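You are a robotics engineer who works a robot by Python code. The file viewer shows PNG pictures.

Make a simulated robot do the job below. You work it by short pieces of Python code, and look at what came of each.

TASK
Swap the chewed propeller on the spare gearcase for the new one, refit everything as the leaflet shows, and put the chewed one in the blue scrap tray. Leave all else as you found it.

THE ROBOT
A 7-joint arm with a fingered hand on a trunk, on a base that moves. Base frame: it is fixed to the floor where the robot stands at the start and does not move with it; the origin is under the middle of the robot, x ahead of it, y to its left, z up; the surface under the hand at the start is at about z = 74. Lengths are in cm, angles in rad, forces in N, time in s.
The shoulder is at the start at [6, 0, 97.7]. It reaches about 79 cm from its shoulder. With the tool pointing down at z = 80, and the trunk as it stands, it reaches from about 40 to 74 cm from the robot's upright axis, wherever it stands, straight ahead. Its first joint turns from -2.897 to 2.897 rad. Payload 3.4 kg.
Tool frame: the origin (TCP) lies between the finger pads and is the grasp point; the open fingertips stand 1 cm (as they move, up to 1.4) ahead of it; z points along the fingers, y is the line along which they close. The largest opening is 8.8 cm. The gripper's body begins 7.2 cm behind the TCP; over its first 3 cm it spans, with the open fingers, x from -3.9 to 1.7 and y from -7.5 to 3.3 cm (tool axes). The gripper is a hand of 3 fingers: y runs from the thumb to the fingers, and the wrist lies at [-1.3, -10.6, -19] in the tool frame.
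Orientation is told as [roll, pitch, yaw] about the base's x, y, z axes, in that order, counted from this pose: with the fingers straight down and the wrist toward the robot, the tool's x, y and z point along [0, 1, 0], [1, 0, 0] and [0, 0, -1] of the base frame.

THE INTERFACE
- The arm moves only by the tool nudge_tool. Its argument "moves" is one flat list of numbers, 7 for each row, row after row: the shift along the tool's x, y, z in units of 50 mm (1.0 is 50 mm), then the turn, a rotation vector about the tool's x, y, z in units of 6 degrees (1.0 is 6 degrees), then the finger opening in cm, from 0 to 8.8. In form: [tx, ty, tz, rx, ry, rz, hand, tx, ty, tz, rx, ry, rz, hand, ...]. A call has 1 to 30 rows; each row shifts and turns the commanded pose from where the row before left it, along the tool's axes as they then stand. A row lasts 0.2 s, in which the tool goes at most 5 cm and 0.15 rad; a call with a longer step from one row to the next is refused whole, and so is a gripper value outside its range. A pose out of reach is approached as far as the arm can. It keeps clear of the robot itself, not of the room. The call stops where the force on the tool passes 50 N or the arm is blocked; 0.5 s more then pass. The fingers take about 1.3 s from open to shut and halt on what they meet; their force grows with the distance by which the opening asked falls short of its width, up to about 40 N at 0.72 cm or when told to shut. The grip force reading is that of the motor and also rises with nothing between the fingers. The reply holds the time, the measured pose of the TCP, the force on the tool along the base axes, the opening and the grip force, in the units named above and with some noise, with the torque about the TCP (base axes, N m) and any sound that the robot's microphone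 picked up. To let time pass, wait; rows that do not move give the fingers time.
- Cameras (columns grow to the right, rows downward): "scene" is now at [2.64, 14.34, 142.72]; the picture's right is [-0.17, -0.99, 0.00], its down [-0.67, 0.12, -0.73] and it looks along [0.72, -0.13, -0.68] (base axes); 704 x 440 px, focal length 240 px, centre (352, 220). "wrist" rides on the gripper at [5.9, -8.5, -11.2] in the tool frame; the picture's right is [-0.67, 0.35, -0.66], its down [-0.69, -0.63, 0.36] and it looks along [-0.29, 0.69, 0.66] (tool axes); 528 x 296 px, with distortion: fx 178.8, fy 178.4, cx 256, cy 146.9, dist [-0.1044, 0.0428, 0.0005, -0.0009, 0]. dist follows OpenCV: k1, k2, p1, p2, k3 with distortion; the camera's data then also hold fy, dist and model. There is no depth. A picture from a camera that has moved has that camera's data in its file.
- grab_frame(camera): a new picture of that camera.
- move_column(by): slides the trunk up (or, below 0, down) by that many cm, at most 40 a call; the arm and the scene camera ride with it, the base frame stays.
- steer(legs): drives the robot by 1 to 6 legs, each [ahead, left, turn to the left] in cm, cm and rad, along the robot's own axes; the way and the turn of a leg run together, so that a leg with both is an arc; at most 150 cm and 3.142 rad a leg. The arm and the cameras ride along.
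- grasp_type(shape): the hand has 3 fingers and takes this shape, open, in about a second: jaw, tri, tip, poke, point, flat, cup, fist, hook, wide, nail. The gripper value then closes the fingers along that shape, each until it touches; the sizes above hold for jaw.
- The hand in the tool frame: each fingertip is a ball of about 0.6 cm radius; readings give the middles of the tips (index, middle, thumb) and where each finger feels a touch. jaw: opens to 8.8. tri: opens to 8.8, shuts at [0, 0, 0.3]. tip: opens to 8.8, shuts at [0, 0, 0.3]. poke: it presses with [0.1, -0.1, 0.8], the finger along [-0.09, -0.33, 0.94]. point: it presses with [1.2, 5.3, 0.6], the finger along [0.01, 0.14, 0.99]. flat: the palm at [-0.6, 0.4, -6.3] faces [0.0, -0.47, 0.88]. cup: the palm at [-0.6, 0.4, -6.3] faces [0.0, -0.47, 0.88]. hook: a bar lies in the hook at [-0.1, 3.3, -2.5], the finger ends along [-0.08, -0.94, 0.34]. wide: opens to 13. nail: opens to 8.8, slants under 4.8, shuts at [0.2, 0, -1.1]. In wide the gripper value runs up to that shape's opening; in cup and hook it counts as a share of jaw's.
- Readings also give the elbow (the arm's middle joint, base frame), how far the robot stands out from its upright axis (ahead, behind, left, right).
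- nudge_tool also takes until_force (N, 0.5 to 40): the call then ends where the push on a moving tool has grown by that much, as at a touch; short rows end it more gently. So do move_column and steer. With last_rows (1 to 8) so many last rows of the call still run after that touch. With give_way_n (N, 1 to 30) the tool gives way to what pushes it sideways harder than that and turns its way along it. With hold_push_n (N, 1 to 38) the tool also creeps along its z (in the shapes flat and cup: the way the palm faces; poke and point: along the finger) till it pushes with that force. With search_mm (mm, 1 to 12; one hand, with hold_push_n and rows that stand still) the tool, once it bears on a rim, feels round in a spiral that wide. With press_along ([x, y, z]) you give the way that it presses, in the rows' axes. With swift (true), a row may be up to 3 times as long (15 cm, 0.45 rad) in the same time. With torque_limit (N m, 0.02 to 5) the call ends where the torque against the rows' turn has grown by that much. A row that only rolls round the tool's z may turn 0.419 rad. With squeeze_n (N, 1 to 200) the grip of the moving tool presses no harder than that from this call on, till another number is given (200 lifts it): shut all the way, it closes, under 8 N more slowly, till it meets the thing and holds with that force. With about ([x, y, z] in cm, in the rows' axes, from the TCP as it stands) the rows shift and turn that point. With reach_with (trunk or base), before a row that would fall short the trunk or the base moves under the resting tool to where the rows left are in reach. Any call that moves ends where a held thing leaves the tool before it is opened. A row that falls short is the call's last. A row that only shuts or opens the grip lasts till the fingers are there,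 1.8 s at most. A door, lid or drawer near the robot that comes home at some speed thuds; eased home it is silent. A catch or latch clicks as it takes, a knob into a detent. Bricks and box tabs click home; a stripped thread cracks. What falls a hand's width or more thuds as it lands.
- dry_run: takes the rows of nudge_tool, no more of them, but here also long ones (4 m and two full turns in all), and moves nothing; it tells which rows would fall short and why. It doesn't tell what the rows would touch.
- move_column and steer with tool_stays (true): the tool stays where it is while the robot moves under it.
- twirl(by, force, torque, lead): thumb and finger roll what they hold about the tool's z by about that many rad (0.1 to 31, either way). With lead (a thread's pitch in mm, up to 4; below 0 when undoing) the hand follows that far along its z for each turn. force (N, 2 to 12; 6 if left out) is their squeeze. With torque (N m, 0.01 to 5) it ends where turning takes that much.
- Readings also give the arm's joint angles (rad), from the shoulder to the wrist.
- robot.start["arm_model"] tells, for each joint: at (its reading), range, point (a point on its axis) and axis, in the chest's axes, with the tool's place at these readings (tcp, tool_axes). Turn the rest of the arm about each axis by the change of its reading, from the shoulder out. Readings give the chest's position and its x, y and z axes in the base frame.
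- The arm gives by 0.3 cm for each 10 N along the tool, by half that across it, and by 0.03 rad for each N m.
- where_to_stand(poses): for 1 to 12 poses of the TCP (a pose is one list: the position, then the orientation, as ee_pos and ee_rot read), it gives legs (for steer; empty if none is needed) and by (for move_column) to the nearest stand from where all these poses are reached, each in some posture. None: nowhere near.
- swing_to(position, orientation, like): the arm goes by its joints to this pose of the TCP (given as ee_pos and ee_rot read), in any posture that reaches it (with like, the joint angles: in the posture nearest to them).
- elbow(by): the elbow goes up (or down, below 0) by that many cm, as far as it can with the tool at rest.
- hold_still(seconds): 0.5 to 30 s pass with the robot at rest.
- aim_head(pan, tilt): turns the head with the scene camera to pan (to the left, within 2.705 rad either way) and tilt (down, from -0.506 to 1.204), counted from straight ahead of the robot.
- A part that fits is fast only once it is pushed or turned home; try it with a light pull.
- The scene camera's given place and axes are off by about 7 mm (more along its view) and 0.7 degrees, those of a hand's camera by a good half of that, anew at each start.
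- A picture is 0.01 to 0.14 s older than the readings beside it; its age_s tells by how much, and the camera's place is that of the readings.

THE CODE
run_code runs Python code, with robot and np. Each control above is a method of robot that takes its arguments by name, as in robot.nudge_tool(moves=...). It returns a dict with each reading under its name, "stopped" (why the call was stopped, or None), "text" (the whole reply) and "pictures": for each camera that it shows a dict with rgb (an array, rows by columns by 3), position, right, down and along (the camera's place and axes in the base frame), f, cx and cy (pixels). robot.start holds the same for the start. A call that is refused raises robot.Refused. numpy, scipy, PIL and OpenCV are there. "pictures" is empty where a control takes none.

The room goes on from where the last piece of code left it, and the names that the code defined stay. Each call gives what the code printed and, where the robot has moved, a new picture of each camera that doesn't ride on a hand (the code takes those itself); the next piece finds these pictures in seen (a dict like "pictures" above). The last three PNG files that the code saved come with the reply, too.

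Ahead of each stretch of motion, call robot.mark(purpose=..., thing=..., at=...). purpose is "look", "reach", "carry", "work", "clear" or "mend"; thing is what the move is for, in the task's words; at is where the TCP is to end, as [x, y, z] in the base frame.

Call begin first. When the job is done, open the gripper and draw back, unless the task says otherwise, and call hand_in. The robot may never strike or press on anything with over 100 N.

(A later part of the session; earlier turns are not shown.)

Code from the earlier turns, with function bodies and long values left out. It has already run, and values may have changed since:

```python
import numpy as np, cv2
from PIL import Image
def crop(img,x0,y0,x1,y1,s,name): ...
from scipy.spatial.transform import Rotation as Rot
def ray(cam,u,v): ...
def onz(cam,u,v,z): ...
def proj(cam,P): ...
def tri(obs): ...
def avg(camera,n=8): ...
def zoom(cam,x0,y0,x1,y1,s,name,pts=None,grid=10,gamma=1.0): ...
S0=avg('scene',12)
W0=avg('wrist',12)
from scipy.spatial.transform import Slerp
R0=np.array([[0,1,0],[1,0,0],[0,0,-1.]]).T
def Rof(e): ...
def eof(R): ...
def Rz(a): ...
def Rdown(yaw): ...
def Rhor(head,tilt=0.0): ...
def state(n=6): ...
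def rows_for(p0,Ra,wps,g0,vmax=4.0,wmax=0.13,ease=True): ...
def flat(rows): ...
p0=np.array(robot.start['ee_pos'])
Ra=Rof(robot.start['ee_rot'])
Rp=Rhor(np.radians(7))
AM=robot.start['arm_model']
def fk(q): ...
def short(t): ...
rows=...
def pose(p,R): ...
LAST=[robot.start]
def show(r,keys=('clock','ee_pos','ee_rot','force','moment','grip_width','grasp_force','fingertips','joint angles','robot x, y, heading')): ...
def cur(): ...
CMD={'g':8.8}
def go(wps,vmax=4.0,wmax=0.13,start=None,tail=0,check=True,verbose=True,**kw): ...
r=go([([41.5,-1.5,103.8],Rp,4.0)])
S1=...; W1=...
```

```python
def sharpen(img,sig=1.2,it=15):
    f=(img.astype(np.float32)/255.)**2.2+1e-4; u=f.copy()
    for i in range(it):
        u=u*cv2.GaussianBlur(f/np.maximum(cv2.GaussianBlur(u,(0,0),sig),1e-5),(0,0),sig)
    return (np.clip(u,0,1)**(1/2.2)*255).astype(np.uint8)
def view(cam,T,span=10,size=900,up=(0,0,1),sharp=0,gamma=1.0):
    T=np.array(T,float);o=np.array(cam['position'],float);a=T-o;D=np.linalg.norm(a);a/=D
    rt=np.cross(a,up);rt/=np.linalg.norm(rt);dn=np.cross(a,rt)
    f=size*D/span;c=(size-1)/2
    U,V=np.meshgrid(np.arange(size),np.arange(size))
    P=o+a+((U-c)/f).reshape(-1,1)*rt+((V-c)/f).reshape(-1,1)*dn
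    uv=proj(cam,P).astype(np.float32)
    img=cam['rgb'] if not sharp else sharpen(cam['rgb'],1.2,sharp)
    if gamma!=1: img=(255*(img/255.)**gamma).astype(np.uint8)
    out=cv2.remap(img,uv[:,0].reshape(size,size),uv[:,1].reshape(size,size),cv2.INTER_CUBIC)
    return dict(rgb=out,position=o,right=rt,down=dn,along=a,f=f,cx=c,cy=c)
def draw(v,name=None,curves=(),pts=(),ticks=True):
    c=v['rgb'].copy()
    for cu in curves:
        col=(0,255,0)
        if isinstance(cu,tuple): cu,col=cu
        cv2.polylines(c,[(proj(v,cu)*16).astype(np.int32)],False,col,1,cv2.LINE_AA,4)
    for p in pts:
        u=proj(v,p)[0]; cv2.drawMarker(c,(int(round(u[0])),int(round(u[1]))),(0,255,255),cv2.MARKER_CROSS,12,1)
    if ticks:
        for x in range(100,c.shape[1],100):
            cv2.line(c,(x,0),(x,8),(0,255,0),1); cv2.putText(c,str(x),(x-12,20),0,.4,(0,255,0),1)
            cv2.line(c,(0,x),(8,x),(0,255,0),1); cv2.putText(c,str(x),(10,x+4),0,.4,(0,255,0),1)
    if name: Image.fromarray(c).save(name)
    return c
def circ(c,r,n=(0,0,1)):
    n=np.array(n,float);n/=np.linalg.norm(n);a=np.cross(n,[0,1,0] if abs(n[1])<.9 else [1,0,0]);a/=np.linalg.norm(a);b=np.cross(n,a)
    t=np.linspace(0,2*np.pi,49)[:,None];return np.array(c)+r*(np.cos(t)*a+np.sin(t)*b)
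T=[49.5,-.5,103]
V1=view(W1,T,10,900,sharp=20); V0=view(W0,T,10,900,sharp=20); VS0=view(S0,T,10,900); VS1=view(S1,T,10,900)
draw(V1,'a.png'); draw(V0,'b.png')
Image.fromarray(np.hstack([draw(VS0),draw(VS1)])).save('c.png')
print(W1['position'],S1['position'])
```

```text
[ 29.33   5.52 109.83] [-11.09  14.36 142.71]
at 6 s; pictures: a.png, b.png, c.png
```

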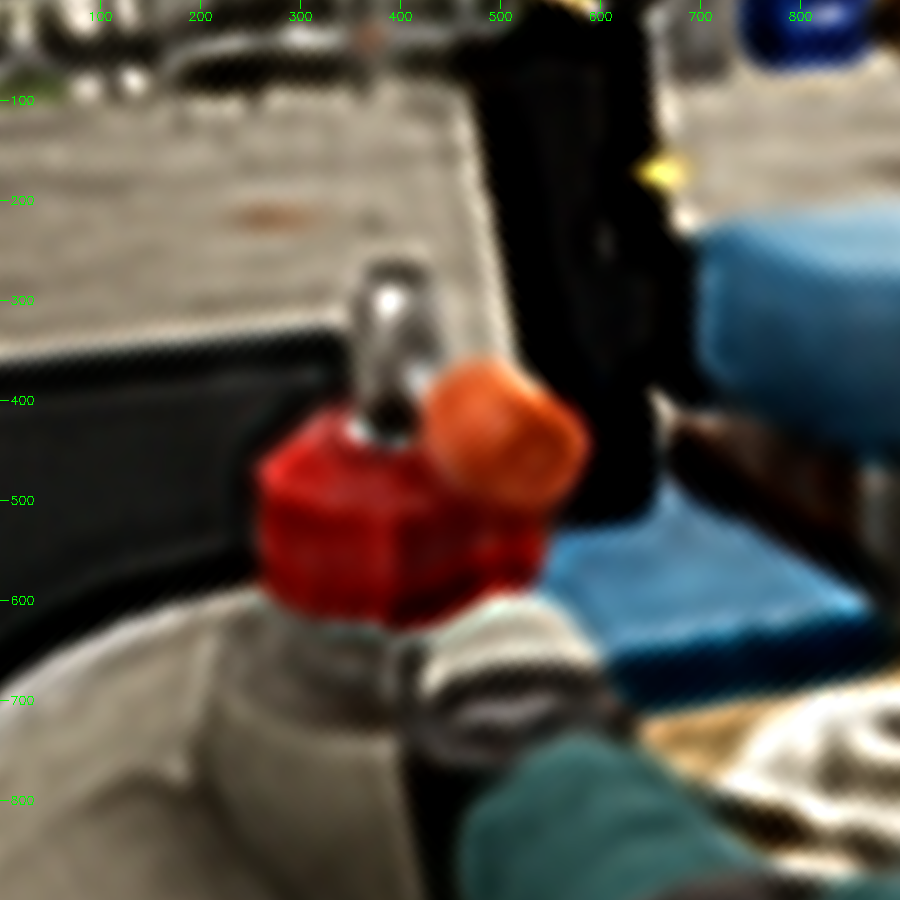

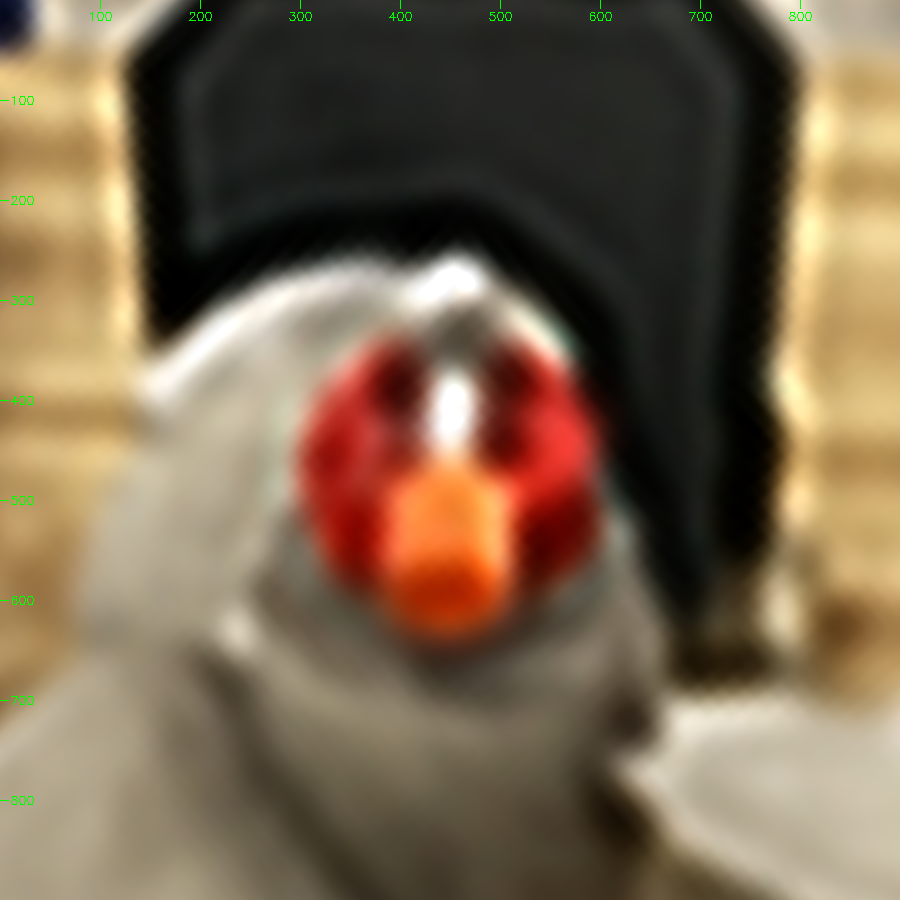

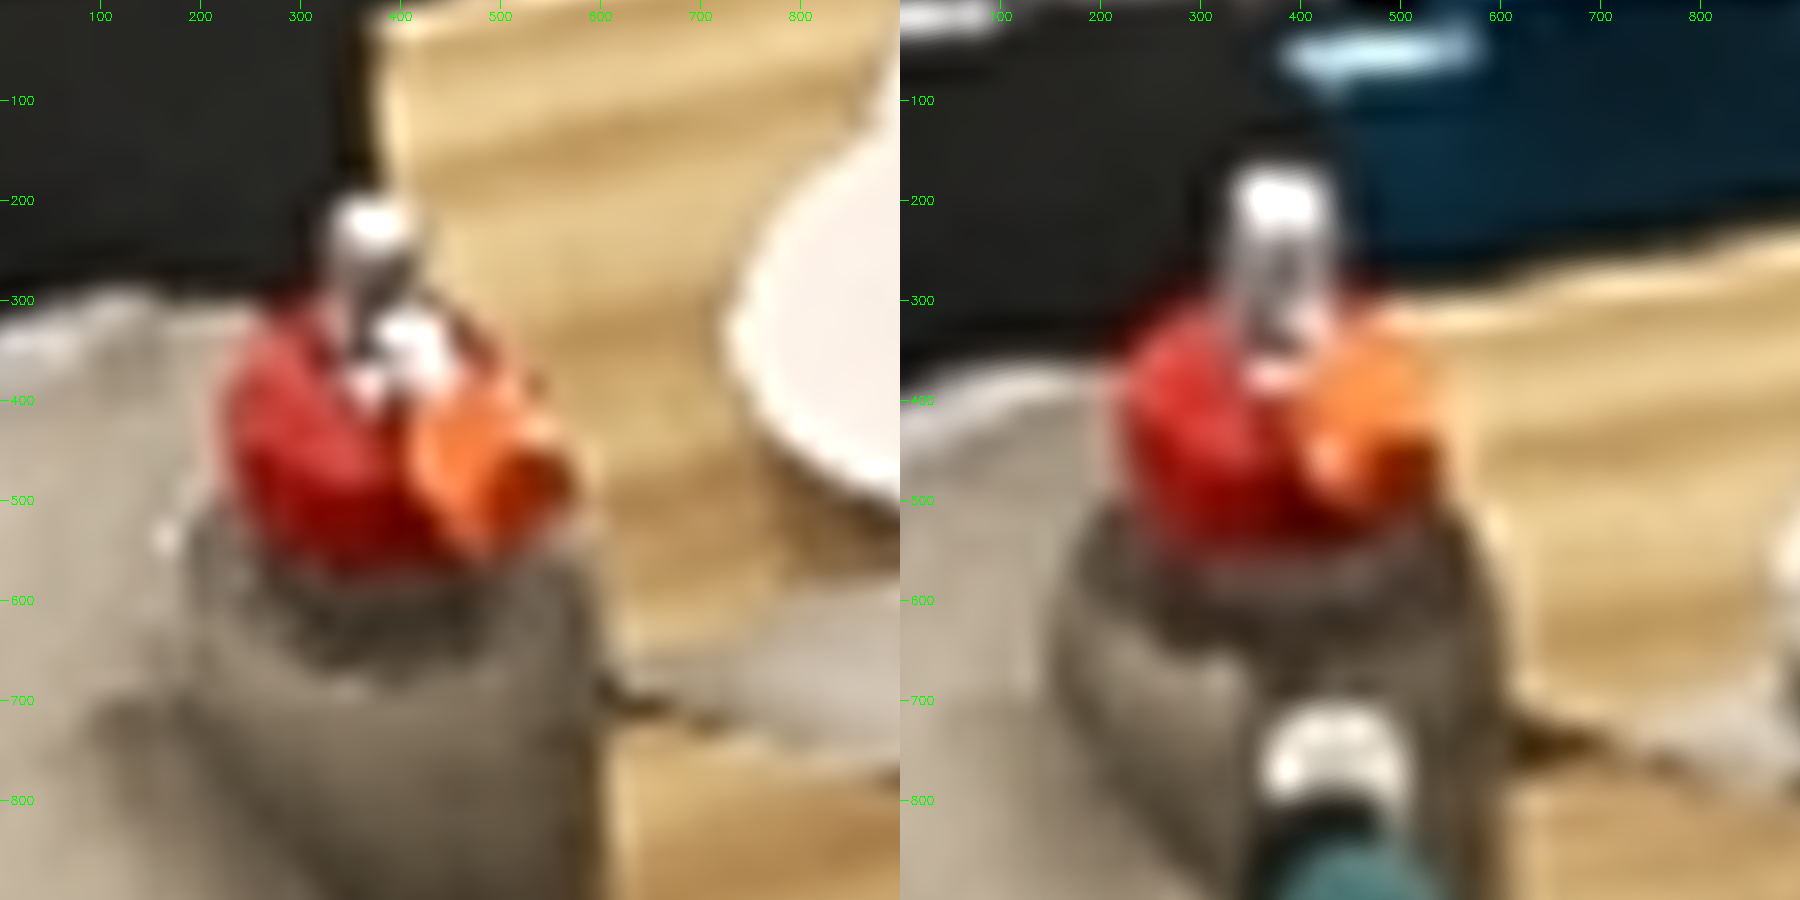

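```python
W0['tcp']=(np.array(robot.start['ee_pos']),Rof(robot.start['ee_rot'])); W0['tips']=np.array(robot.start['fingertips'])
W1['tcp']=cur(); W1['tips']=np.array(LAST[0]['fingertips'])
for W in (W0,W1):
    p,R=W['tcp']; print(R.T@(W['position']-p),R.T@W['right'],R.T@W['down'],R.T@W['along'])
for n,o in [('shaft top',[(V1,392,277),(V0,455,280)]),('handle end',[(V1,527,452),(V0,447,585)]),('handle far',[(V1,483,420),(V0,450,505)]),('nut top',[(V1,398,455),(V0,450,440)])]:
    print(n,tri(o))
print(tri([(VS0,372,222),(VS1,378,198),(V1,392,277),(V0,455,280)]))
ims=[]
for W in (W0,W1):
    p,R=W['tcp']; v=view(W,p,14,800,up=R[:,0],sharp=10)
    tips=[p+R@t for t in W['tips']]
    ims.append(draw(v,None,[circ(t,.6,t-v['position']) for t in tips],[p]))
Image.fromarray(np.hstack(ims)).save('a.png')
```

```text
[  5.92968111  -8.5017887  -11.15110178] [-0.66899083  0.34814323 -0.65667435] [-0.68503295 -0.63151372  0.36305285] [-0.2883554   0.69279147  0.66099888]
[  5.88522466  -8.66512626 -11.22939969] [-0.66858952  0.34909688 -0.65661089] [-0.6873563  -0.6270575   0.36659993] [-0.28373323  0.69638901  0.65910198]
shaft top (array([ 50.61705591,  -0.2985965 , 104.64634112]), [0.16, 0.16])
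handle end (array([ 47.00322701,  -0.68310249, 103.65658422]), [0.14, 0.14])
handle far (array([ 48.12874102,  -0.5768078 , 103.66921027]), [0.14, 0.14])
nut top (array([ 50.17825655,  -0.27021274, 102.64054962]), [0.2, 0.2])
(array([ 51.21681352,  -0.26141564, 104.74239118]), [0.23, 0.5, 0.15, 0.58])
at 6 s; pictures: a.png
```

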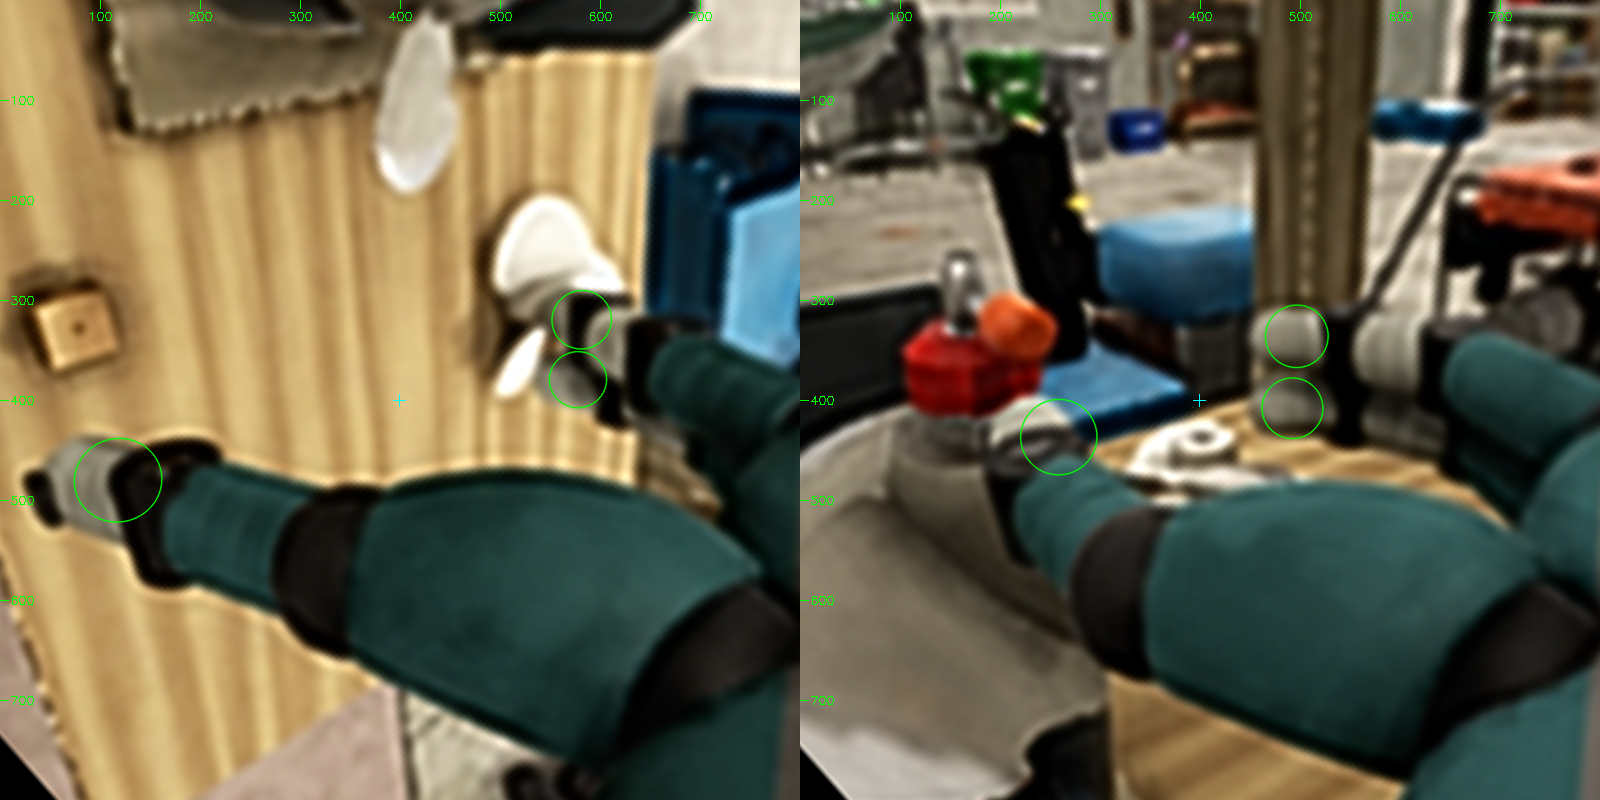

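```python
fr=[robot.grab_frame(camera='wrist')['pictures']['wrist'] for i in range(6)]
for f in fr: print(f['position'],f['right'],f['along'],f['age_s'])
fr=[robot.grab_frame(camera='scene')['pictures']['scene'] for i in range(3)]
for f in fr: print(f['position'],f['right'],f['along'],f['age_s'])
print(robot.start['pictures']['wrist']['position'],W0['position'])
v0=view(W0,[60,-12,88],70,900,sharp=8); v1=view(W1,[60,-12,88],70,900,sharp=8)
Image.fromarray(np.hstack([draw(v0),draw(v1)])).save('a.png')
zoom(S1,320,150,420,260,9,'b.png')
```

```text
[ 29.33   5.52 109.83] [-0.61   -0.425  -0.6688] [ 0.7394 -0.6086 -0.2877] 0.043
[ 29.33   5.52 109.83] [-0.61   -0.425  -0.6688] [ 0.7394 -0.6086 -0.2877] 0.043
[ 29.33   5.52 109.83] [-0.61   -0.425  -0.6688] [ 0.7394 -0.6086 -0.2877] 0.043
[ 29.33   5.52 109.83] [-0.61   -0.425  -0.6688] [ 0.7394 -0.6086 -0.2877] 0.043
[ 29.33   5.52 109.83] [-0.61   -0.425  -0.6688] [ 0.7394 -0.6086 -0.2877] 0.043
[ 29.33   5.52 109.83] [-0.61   -0.425  -0.6688] [ 0.7394 -0.6086 -0.2877] 0.043
[-11.09  14.36 142.71] [-1.713e-01 -9.852e-01  5.000e-04] [ 0.721  -0.1257 -0.6814] 0.016
[-11.09  14.36 142.71] [-1.713e-01 -9.852e-01  5.000e-04] [ 0.721  -0.1257 -0.6814] 0.016
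[-11.09  14.36 142.71] [-1.713e-01 -9.852e-01  5.000e-04] [ 0.721  -0.1257 -0.6814] 0.016
[ 26.01  -3.43 126.69] [ 26.01  -3.43 126.69]
at 6 s; pictures: a.png, b.png
```

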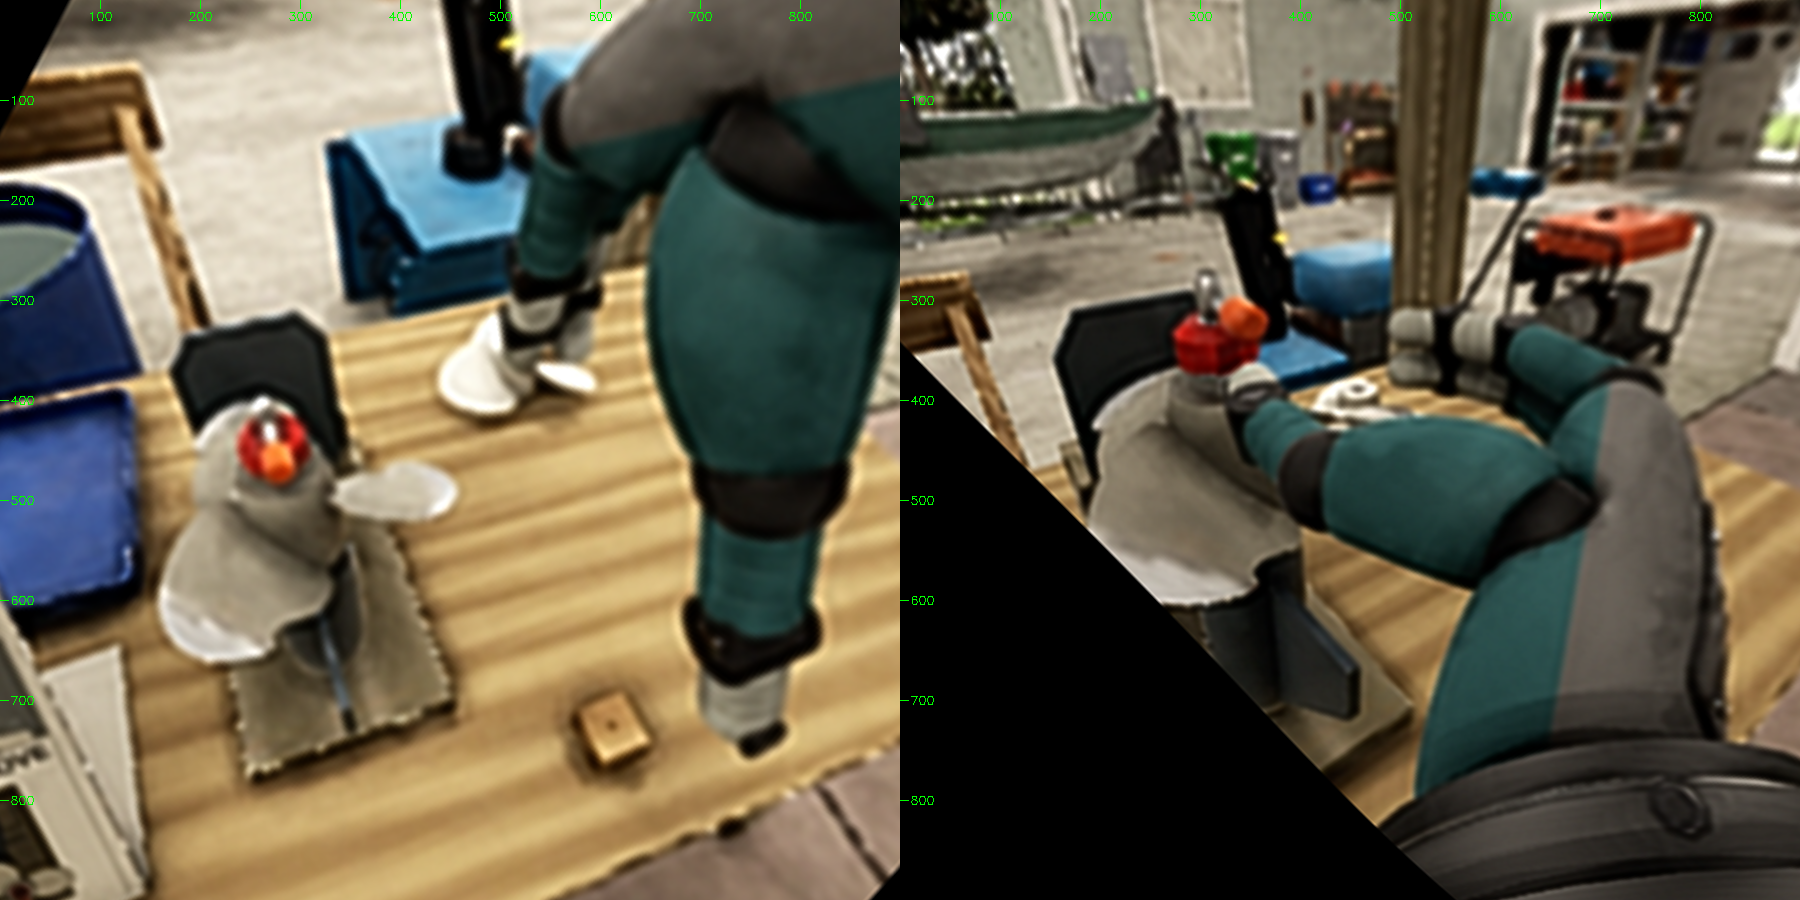

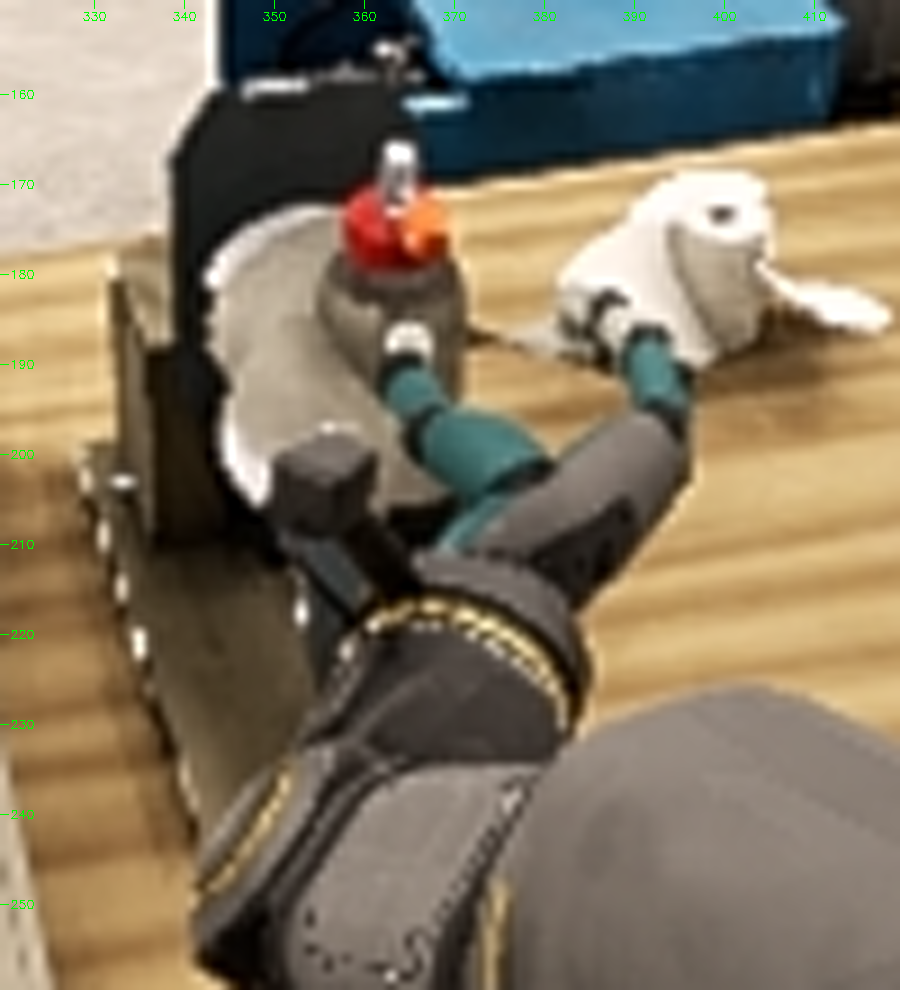

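```python
def panel(cams,T,span,size=450,name='a.png',sharp=8,curves=(),pts=(),cols=4,gamma=1.0):
    vs=[view(c,T,span,size,sharp=(sharp if c.get('dist') is not None else 0),gamma=gamma) for c in cams]
    ims=[draw(v,None,curves,pts) for v in vs]
    while len(ims)%cols and len(ims)>cols: ims.append(np.zeros_like(ims[0]))
    Image.fromarray(np.vstack([np.hstack(ims[i:i+cols]) for i in range(0,len(ims),cols)])).save(name)
    return vs
Pb,e=tri([(S0,435.5,54),(S1,420.5,52),(v1,417,187)]); print(Pb,e)
Py,e=tri([(S0,399,57),(v0,511,43),(v1,345,184)]); print(Py,e)
FA=panel([S0,S1,W0,W1],Pb,250,800,'a.png',cols=2)
FB=panel([S0,S1,W0,W1],[170,-35,75],120,800,'b.png',cols=2)
```

```text
[ 312.38499517 -132.20028527   89.5872927 ] [6.7, 9.0, 10.77]
[ 81.62499479 -16.26679244 114.83610563] [15.16, 7.55, 10.5]
at 6 s; pictures: a.png, b.png
```

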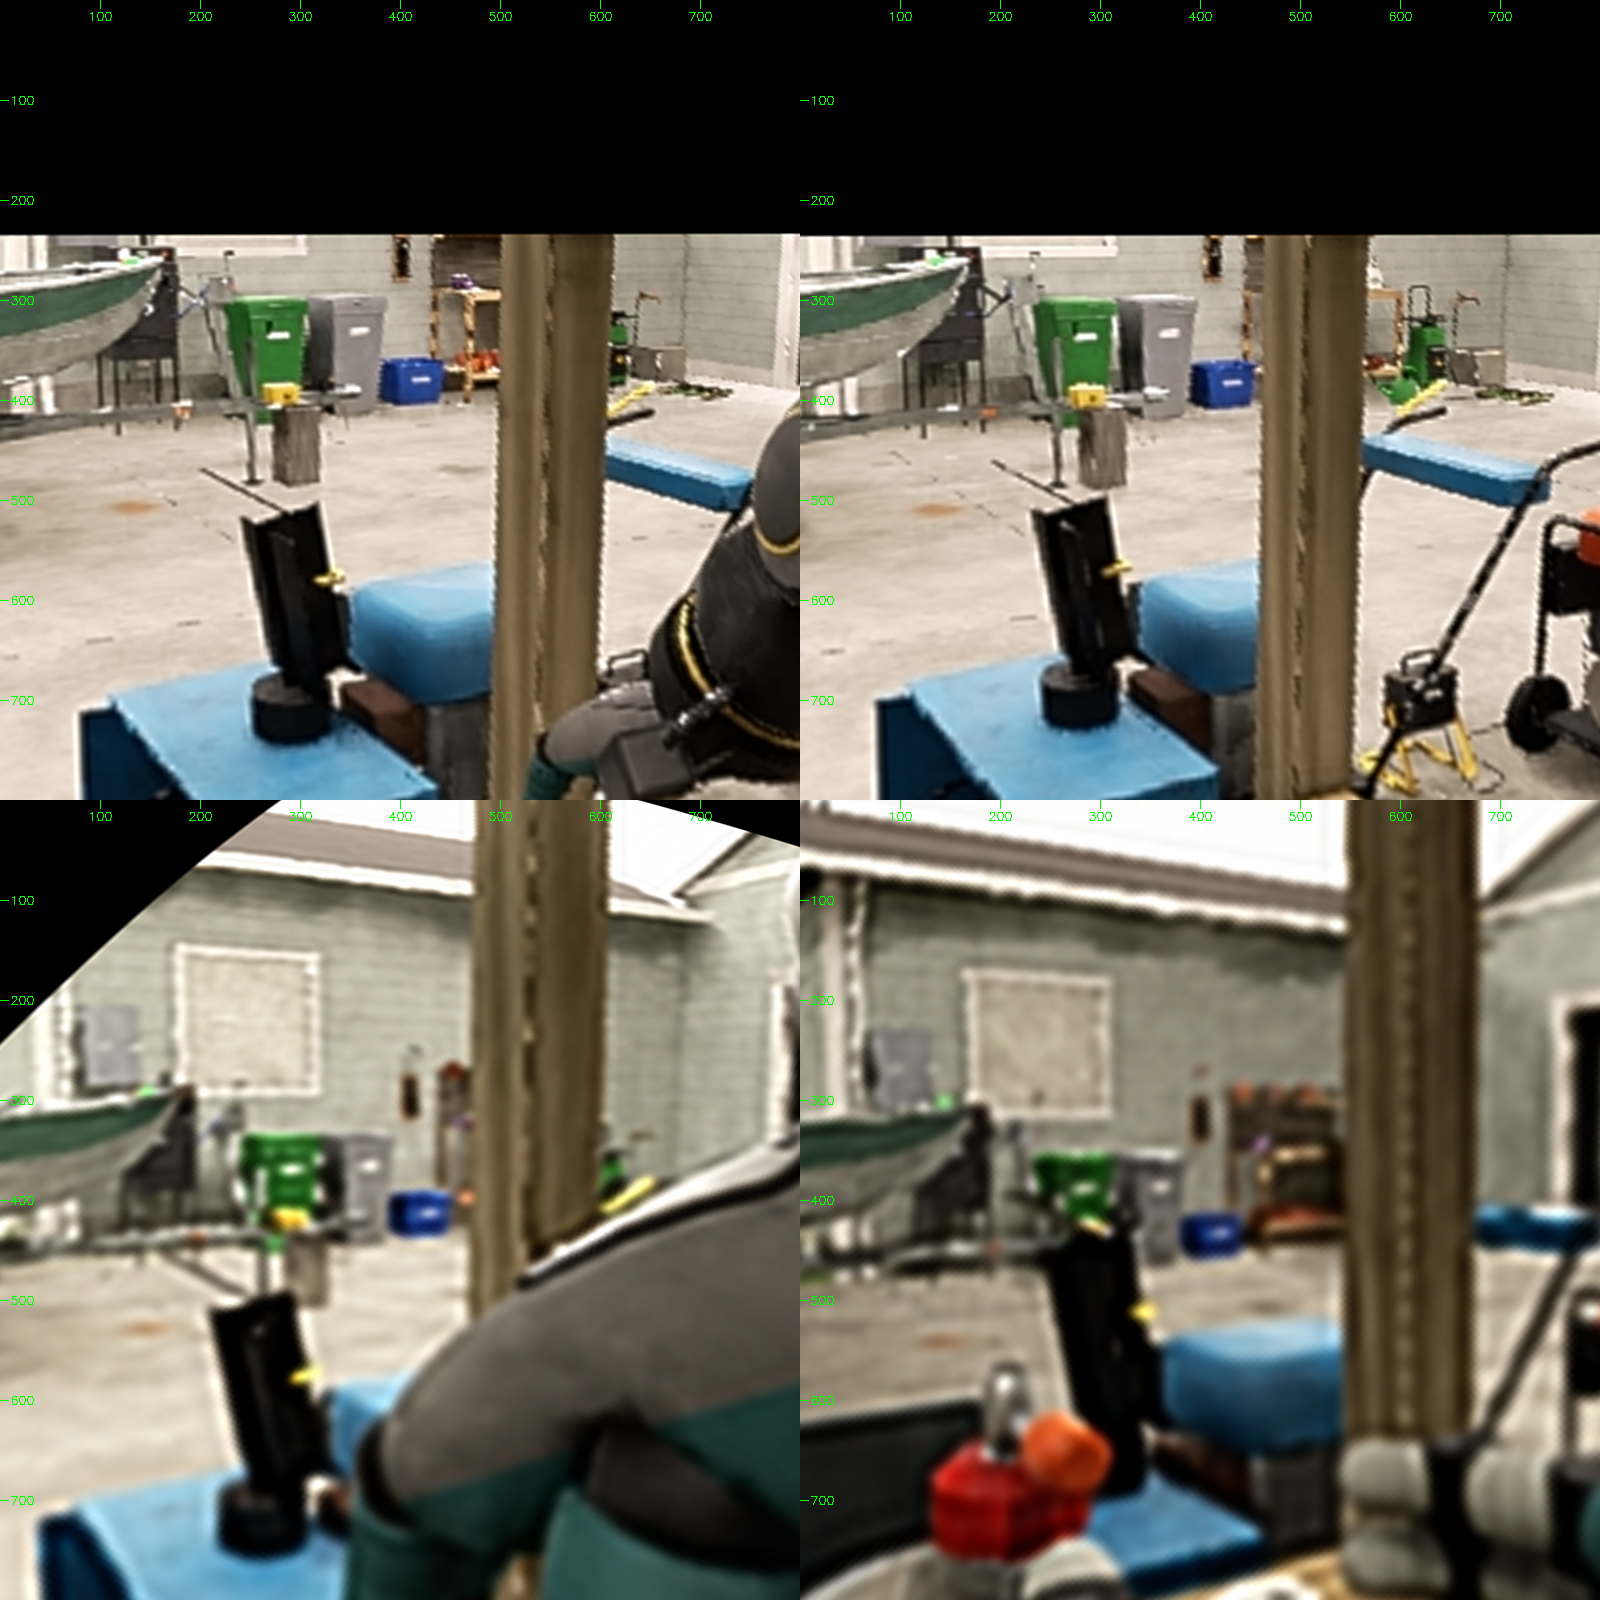

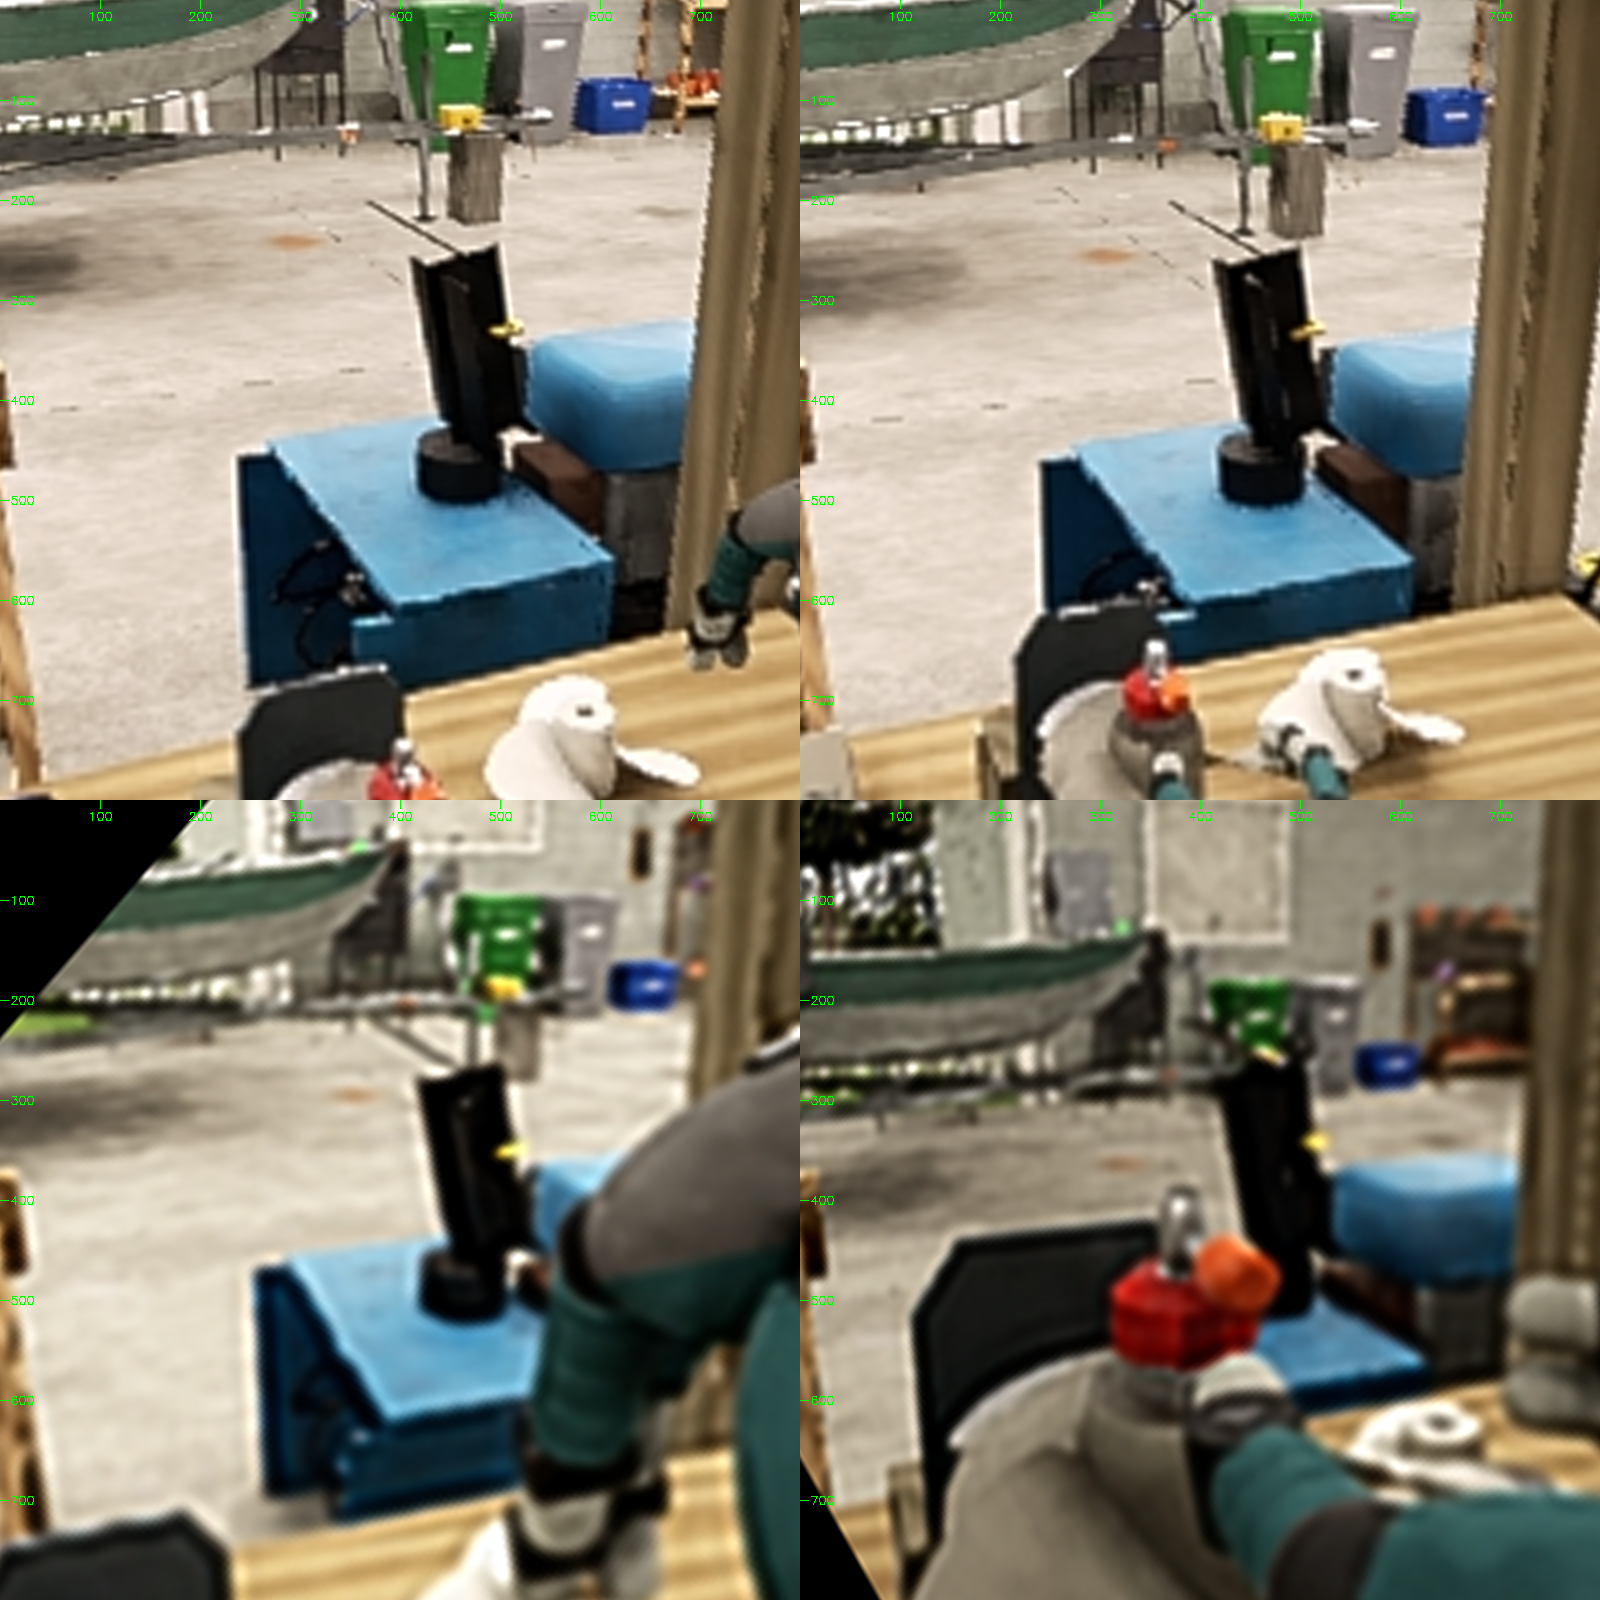

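```python
from scipy.optimize import least_squares
def Rc(cam): 
    M=np.c_[cam['right'],cam['down'],cam['along']]; U,_,Vt=np.linalg.svd(M); return U@Vt
def kind(c): return 'w' if c.get('dist') is not None else 's'
OBS={}; KNOWN={}
def add(name,cam,v,u,w,sig=0.5):
    o,d=ray(v,u,w); OBS.setdefault(name,[]).append((cam,Rc(cam).T@d,sig/cam['f']))
cams=[S0,S1,W0,W1]
def addrow(name,vs,uv,cs=None,sig=0.5):
    for c,v,x in zip(cs or cams,vs,uv):
        if x is not None: add(name,c,v,x[0],x[1],sig)
addrow('greenlabel',FA,[(277,335),(282,337),(291,369),(284,388)])
addrow('greylabel',FA,[(359,331),(369,334),(370,365),(361,386)])
addrow('bluebin',FA,[(411,381),(422,383),(419,413),(411,435)])
addrow('rust',FA,[(133,507),(137,510),(146,528),(141,541)])
addrow('yellow',FA,[(329,577),(316,568),(304,576),(343,512)],sig=.8)
addrow('bluecorner',FB,[(612,560),(610,563),None,(628,562)],sig=.8)
addrow('bluecorner2',FB,[(398,604),(396,602),(385,620),None],sig=.8)
addrow('newhole',FB,[(585,711),(555,675),None,(640,622)],sig=.3)
addrow('shafttop',[VS0,VS1,V0,V1],[(372,224),(378,200),(455,280),(392,277)],sig=.4)
addrow('hend',[VS0,VS1,V0,V1],[(520,497),(497,458),(447,585),(527,452)],sig=.5)
addrow('block',[S0,None,v0,None],[(435.3,278),None,(611,725),None],sig=.3)
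addrow('baseR',[S0,None,v0,v1],[(397,272.5),None,(452,705),(510,710)],sig=.8)
addrow('plateL1',FB,[(240,733),(215,660),None,(113,515)],sig=.8)
addrow('plateL2',FB,[(268,688),(243,612),None,(160,442)],sig=.8)
for i,W in enumerate((W0,W1)):
    p,R=W['tcp']; v=view(W,p,14,800,up=R[:,0])
    if i==1:
        for k,(u,w) in enumerate([(486,338),(483,406)]):
            KNOWN[f'tip{i}{k}']=(p+R@W['tips'][k],0.2); add(f'tip{i}{k}',W,v,u,w,.5)
        KNOWN['tip12']=(p+R@W['tips'][2],0.25); add('tip12',S1,S1,364.7,188.3,.7); add('tip12',W,v,238,440,1.5)
CAL={'w':np.zeros(6),'s':np.zeros(6)}; PTS={}
def corr(cam,x=None):
    x=CAL[kind(cam)] if x is None else x
    R=Rc(cam); return np.array(cam['position'])+R@x[:3], R@Rot.from_rotvec(x[3:]).as_matrix()
def C(cam):
    o,R=corr(cam); c=dict(cam); c.update(position=o,right=R[:,0],down=R[:,1],along=R[:,2]); return c
def bundle(verbose=True):
    names=list(OBS); X0=[]
    for n in names:
        if n in KNOWN: X0.append(KNOWN[n][0]); continue
        A=np.zeros((3,3));b=np.zeros(3)
        for cam,d,s in OBS[n]:
            o,R=corr(cam);dd=R@d;M=np.eye(3)-np.outer(dd,dd);A+=M;b+=M@o
        X0.append(np.linalg.solve(A,b))
    def res(x,per=False):
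        cal={'w':x[:6],'s':x[6:12]};out=[x[:3]/.3,x[3:6]/.006,x[6:9]/np.array([.5,.5,.9]),x[9:12]/.01];pe={}
        for i,n in enumerate(names):
            P=x[12+3*i:15+3*i];pe[n]=[]
            for cam,d,s in OBS[n]:
                o,R=corr(cam,cal[kind(cam)]);q=R.T@(P-o);q/=np.linalg.norm(q);out.append((q-d)/s);pe[n].append(round(np.linalg.norm(q-d)*cam['f'],1))
            if n in KNOWN: out.append((P-KNOWN[n][0])/KNOWN[n][1])
        return pe if per else np.concatenate(out)
    s=least_squares(res,np.r_[CAL['w'],CAL['s'],np.ravel(X0)],loss='soft_l1',x_scale='jac')
    CAL['w']=s.x[:6];CAL['s']=s.x[6:12];cov=np.linalg.inv(s.jac.T@s.jac);sd=np.sqrt(np.diag(cov));pe=res(s.x,True)
    print('w',CAL['w'].round(4),sd[:6].round(4));print('s',CAL['s'].round(4),sd[6:12].round(4))
    for i,n in enumerate(names):
        PTS[n]=s.x[12+3*i:15+3*i]
        if verbose: print(n,PTS[n].round(2),sd[12+3*i:15+3*i].round(2),[float(a) for a in pe[n]])
np.set_printoptions(suppress=True,linewidth=160)
bundle()
```

```text
w [ 0.1157 -0.2924 -0.0569 -0.0067  0.0059  0.0025] [0.1046 0.1036 0.2688 0.0022 0.002  0.0049]
s [ 0.0426 -0.1887  0.7836 -0.0079  0.0053  0.0023] [0.2354 0.1775 0.5647 0.0028 0.0034 0.0051]
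greenlabel [ 670.94 -219.7    69.15] [72.86 25.47  6.83] [0.1, 0.4, 0.1, 0.3]
greylabel [ 683.14 -282.51   68.08] [76.5  33.42  7.04] [0.1, 0.2, 0.1, 0.0]
bluebin [ 710.64 -335.05   28.09] [90.21 44.66 13.05] [0.1, 0.1, 0.1, 0.2]
rust [522.41 -94.23   5.94] [47.45  9.72 11.58] [0.1, 0.1, 0.1, 0.1]
yellow [175.7  -55.41  80.61] [7.29 2.89 2.23] [0.4, 0.2, 0.5, 0.5]
bluecorner [146.58 -61.34  54.13] [6.99 3.76 3.83] [0.3, 0.3, 0.3]
bluecorner2 [147.36 -29.29  51.93] [9.23 2.48 5.62] [0.2, 0.3, 0.2]
newhole [ 80.08 -24.8   81.52] [1.07 0.62 0.72] [0.1, 0.2, 0.1]
shafttop [ 51.1   -0.52 104.54] [0.26 0.15 0.19] [0.2, 0.3, 0.2, 0.0]
hend [ 47.35  -0.92 103.55] [0.26 0.16 0.21] [0.2, 0.0, 0.2, 0.0]
block [ 40.91 -19.76  76.24] [0.36 0.44 1.  ] [0.0, 0.0]
baseR [45.72 -8.78 75.32] [0.51 0.38 1.05] [0.3, 0.1, 0.3]
plateL1 [62.7   5.78 98.11] [0.91 0.2  0.46] [0.4, 0.3, 0.2]
plateL2 [ 63.63   3.95 100.34] [0.85 0.22 0.41] [0.4, 0.9, 0.7]
tip10 [ 42.15  -4.28 104.35] [0.17 0.13 0.13] [0.1]
tip11 [ 42.08  -4.22 102.95] [0.17 0.13 0.13] [0.1]
tip12 [ 41.35   1.16 103.85] [0.22 0.15 0.16] [0.6, 0.3]
at 6 s; pictures: none, as the robot has not moved
```

```python
MOUNT=[]
def addmount(r,W):
    p,R=np.array(r['ee_pos']),Rof(r['ee_rot']); MOUNT.append((R.T@(W['position']-p),R.T@Rc(W)))
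for W in (W0,W1):
    p,R=W['tcp']; MOUNT.append((R.T@(W['position']-p),R.T@Rc(W)))
def mount():
    t=(np.sum([m[0] for m in MOUNT],0)+3*np.array([5.9,-8.5,-11.2]))/(len(MOUNT)+3)
    return t,Rot.from_matrix(np.array([m[1] for m in MOUNT])).mean().as_matrix()
def toolpose(W):
    t,Rm=mount(); R=Rc(W)@Rm.T; return np.array(W['position'])-R@t,R
def cur():
    return toolpose(robot.grab_frame(camera='wrist')['pictures']['wrist'])
def snap(n=12):
    W=avg('wrist',n); addmount(LAST[0],W); W['tcp']=toolpose(W); W['tips']=np.array(LAST[0]['fingertips'])
    print('tcp',W['tcp'][0].round(2),'rpy',eof(W['tcp'][1]).round(4)); return W
HEAD=np.radians(6.0); Rp=Rhor(HEAD); ax=Rp[:,2]
hend=PTS['hend']; 
Pg=hend+ax*0.45+np.array([0,0,0.2])
print(Pg)
robot.mark(purpose='reach',thing='cross pin on the propeller shaft',at=list(map(float,Pg)))
r=go([(Pg,Rp,3.0)],vmax=1.6)
W2=snap(); S2=avg('scene',3)
p,R=W2['tcp']; tips=[p+R@t for t in W2['tips']]
cv=[circ(hend,.67,ax),circ(hend+1.6*ax,.67,ax),circ(PTS['shafttop'],.45)]
panel([C(W2),C(S2)],Pg+[1,0,0],9,850,'a.png',sharp=15,curves=cv,pts=tips)
```

```text
[ 47.79673931  -0.8688818  103.74502465]
stopped: None
clock: 7.8
ee_pos: [47.86, -0.91, 103.67]
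ee_rot: [1.569, 0.001, -1.464]
force: [-0.7, 0.0, 0.3]
moment: [-0.01, 0.01, 0.01]
grip_width: 2.97
grasp_force: 0.1
shape: jaw
fingertips: [[0.54, 2.12, 0.28], [-0.92, 2.05, 0.24], [-0.17, -2.1, 0.16]]
joint angles: [-0.66, 0.363, -0.504, 2.005, 0.986, -0.895, 1.045]
elbow: [2.69, 6.24, 120.73]
joints allow a turn about the tool's z of: [1.047, -5.76]
trunk travel left (down, up): [-45.0, 14.0]
robot x, y, heading: [-13.72, -0.02, 0.001]
stands out: [63.0, 26.1, 23.9, 23.8]
chest position: [-13.82, 0.03, 97.68]
chest axes: [[1.0, 0.0, 0.0002], [0.0, 1.0, -0.0007], [-0.0002, 0.0007, 1.0]]
head pan, tilt: [-0.173, 0.75]
tcp [ 47.81  -0.94 103.56] rpy [ 1.5703  0.0019 -1.4648]
at 8 s; pictures: scene, a.png
```

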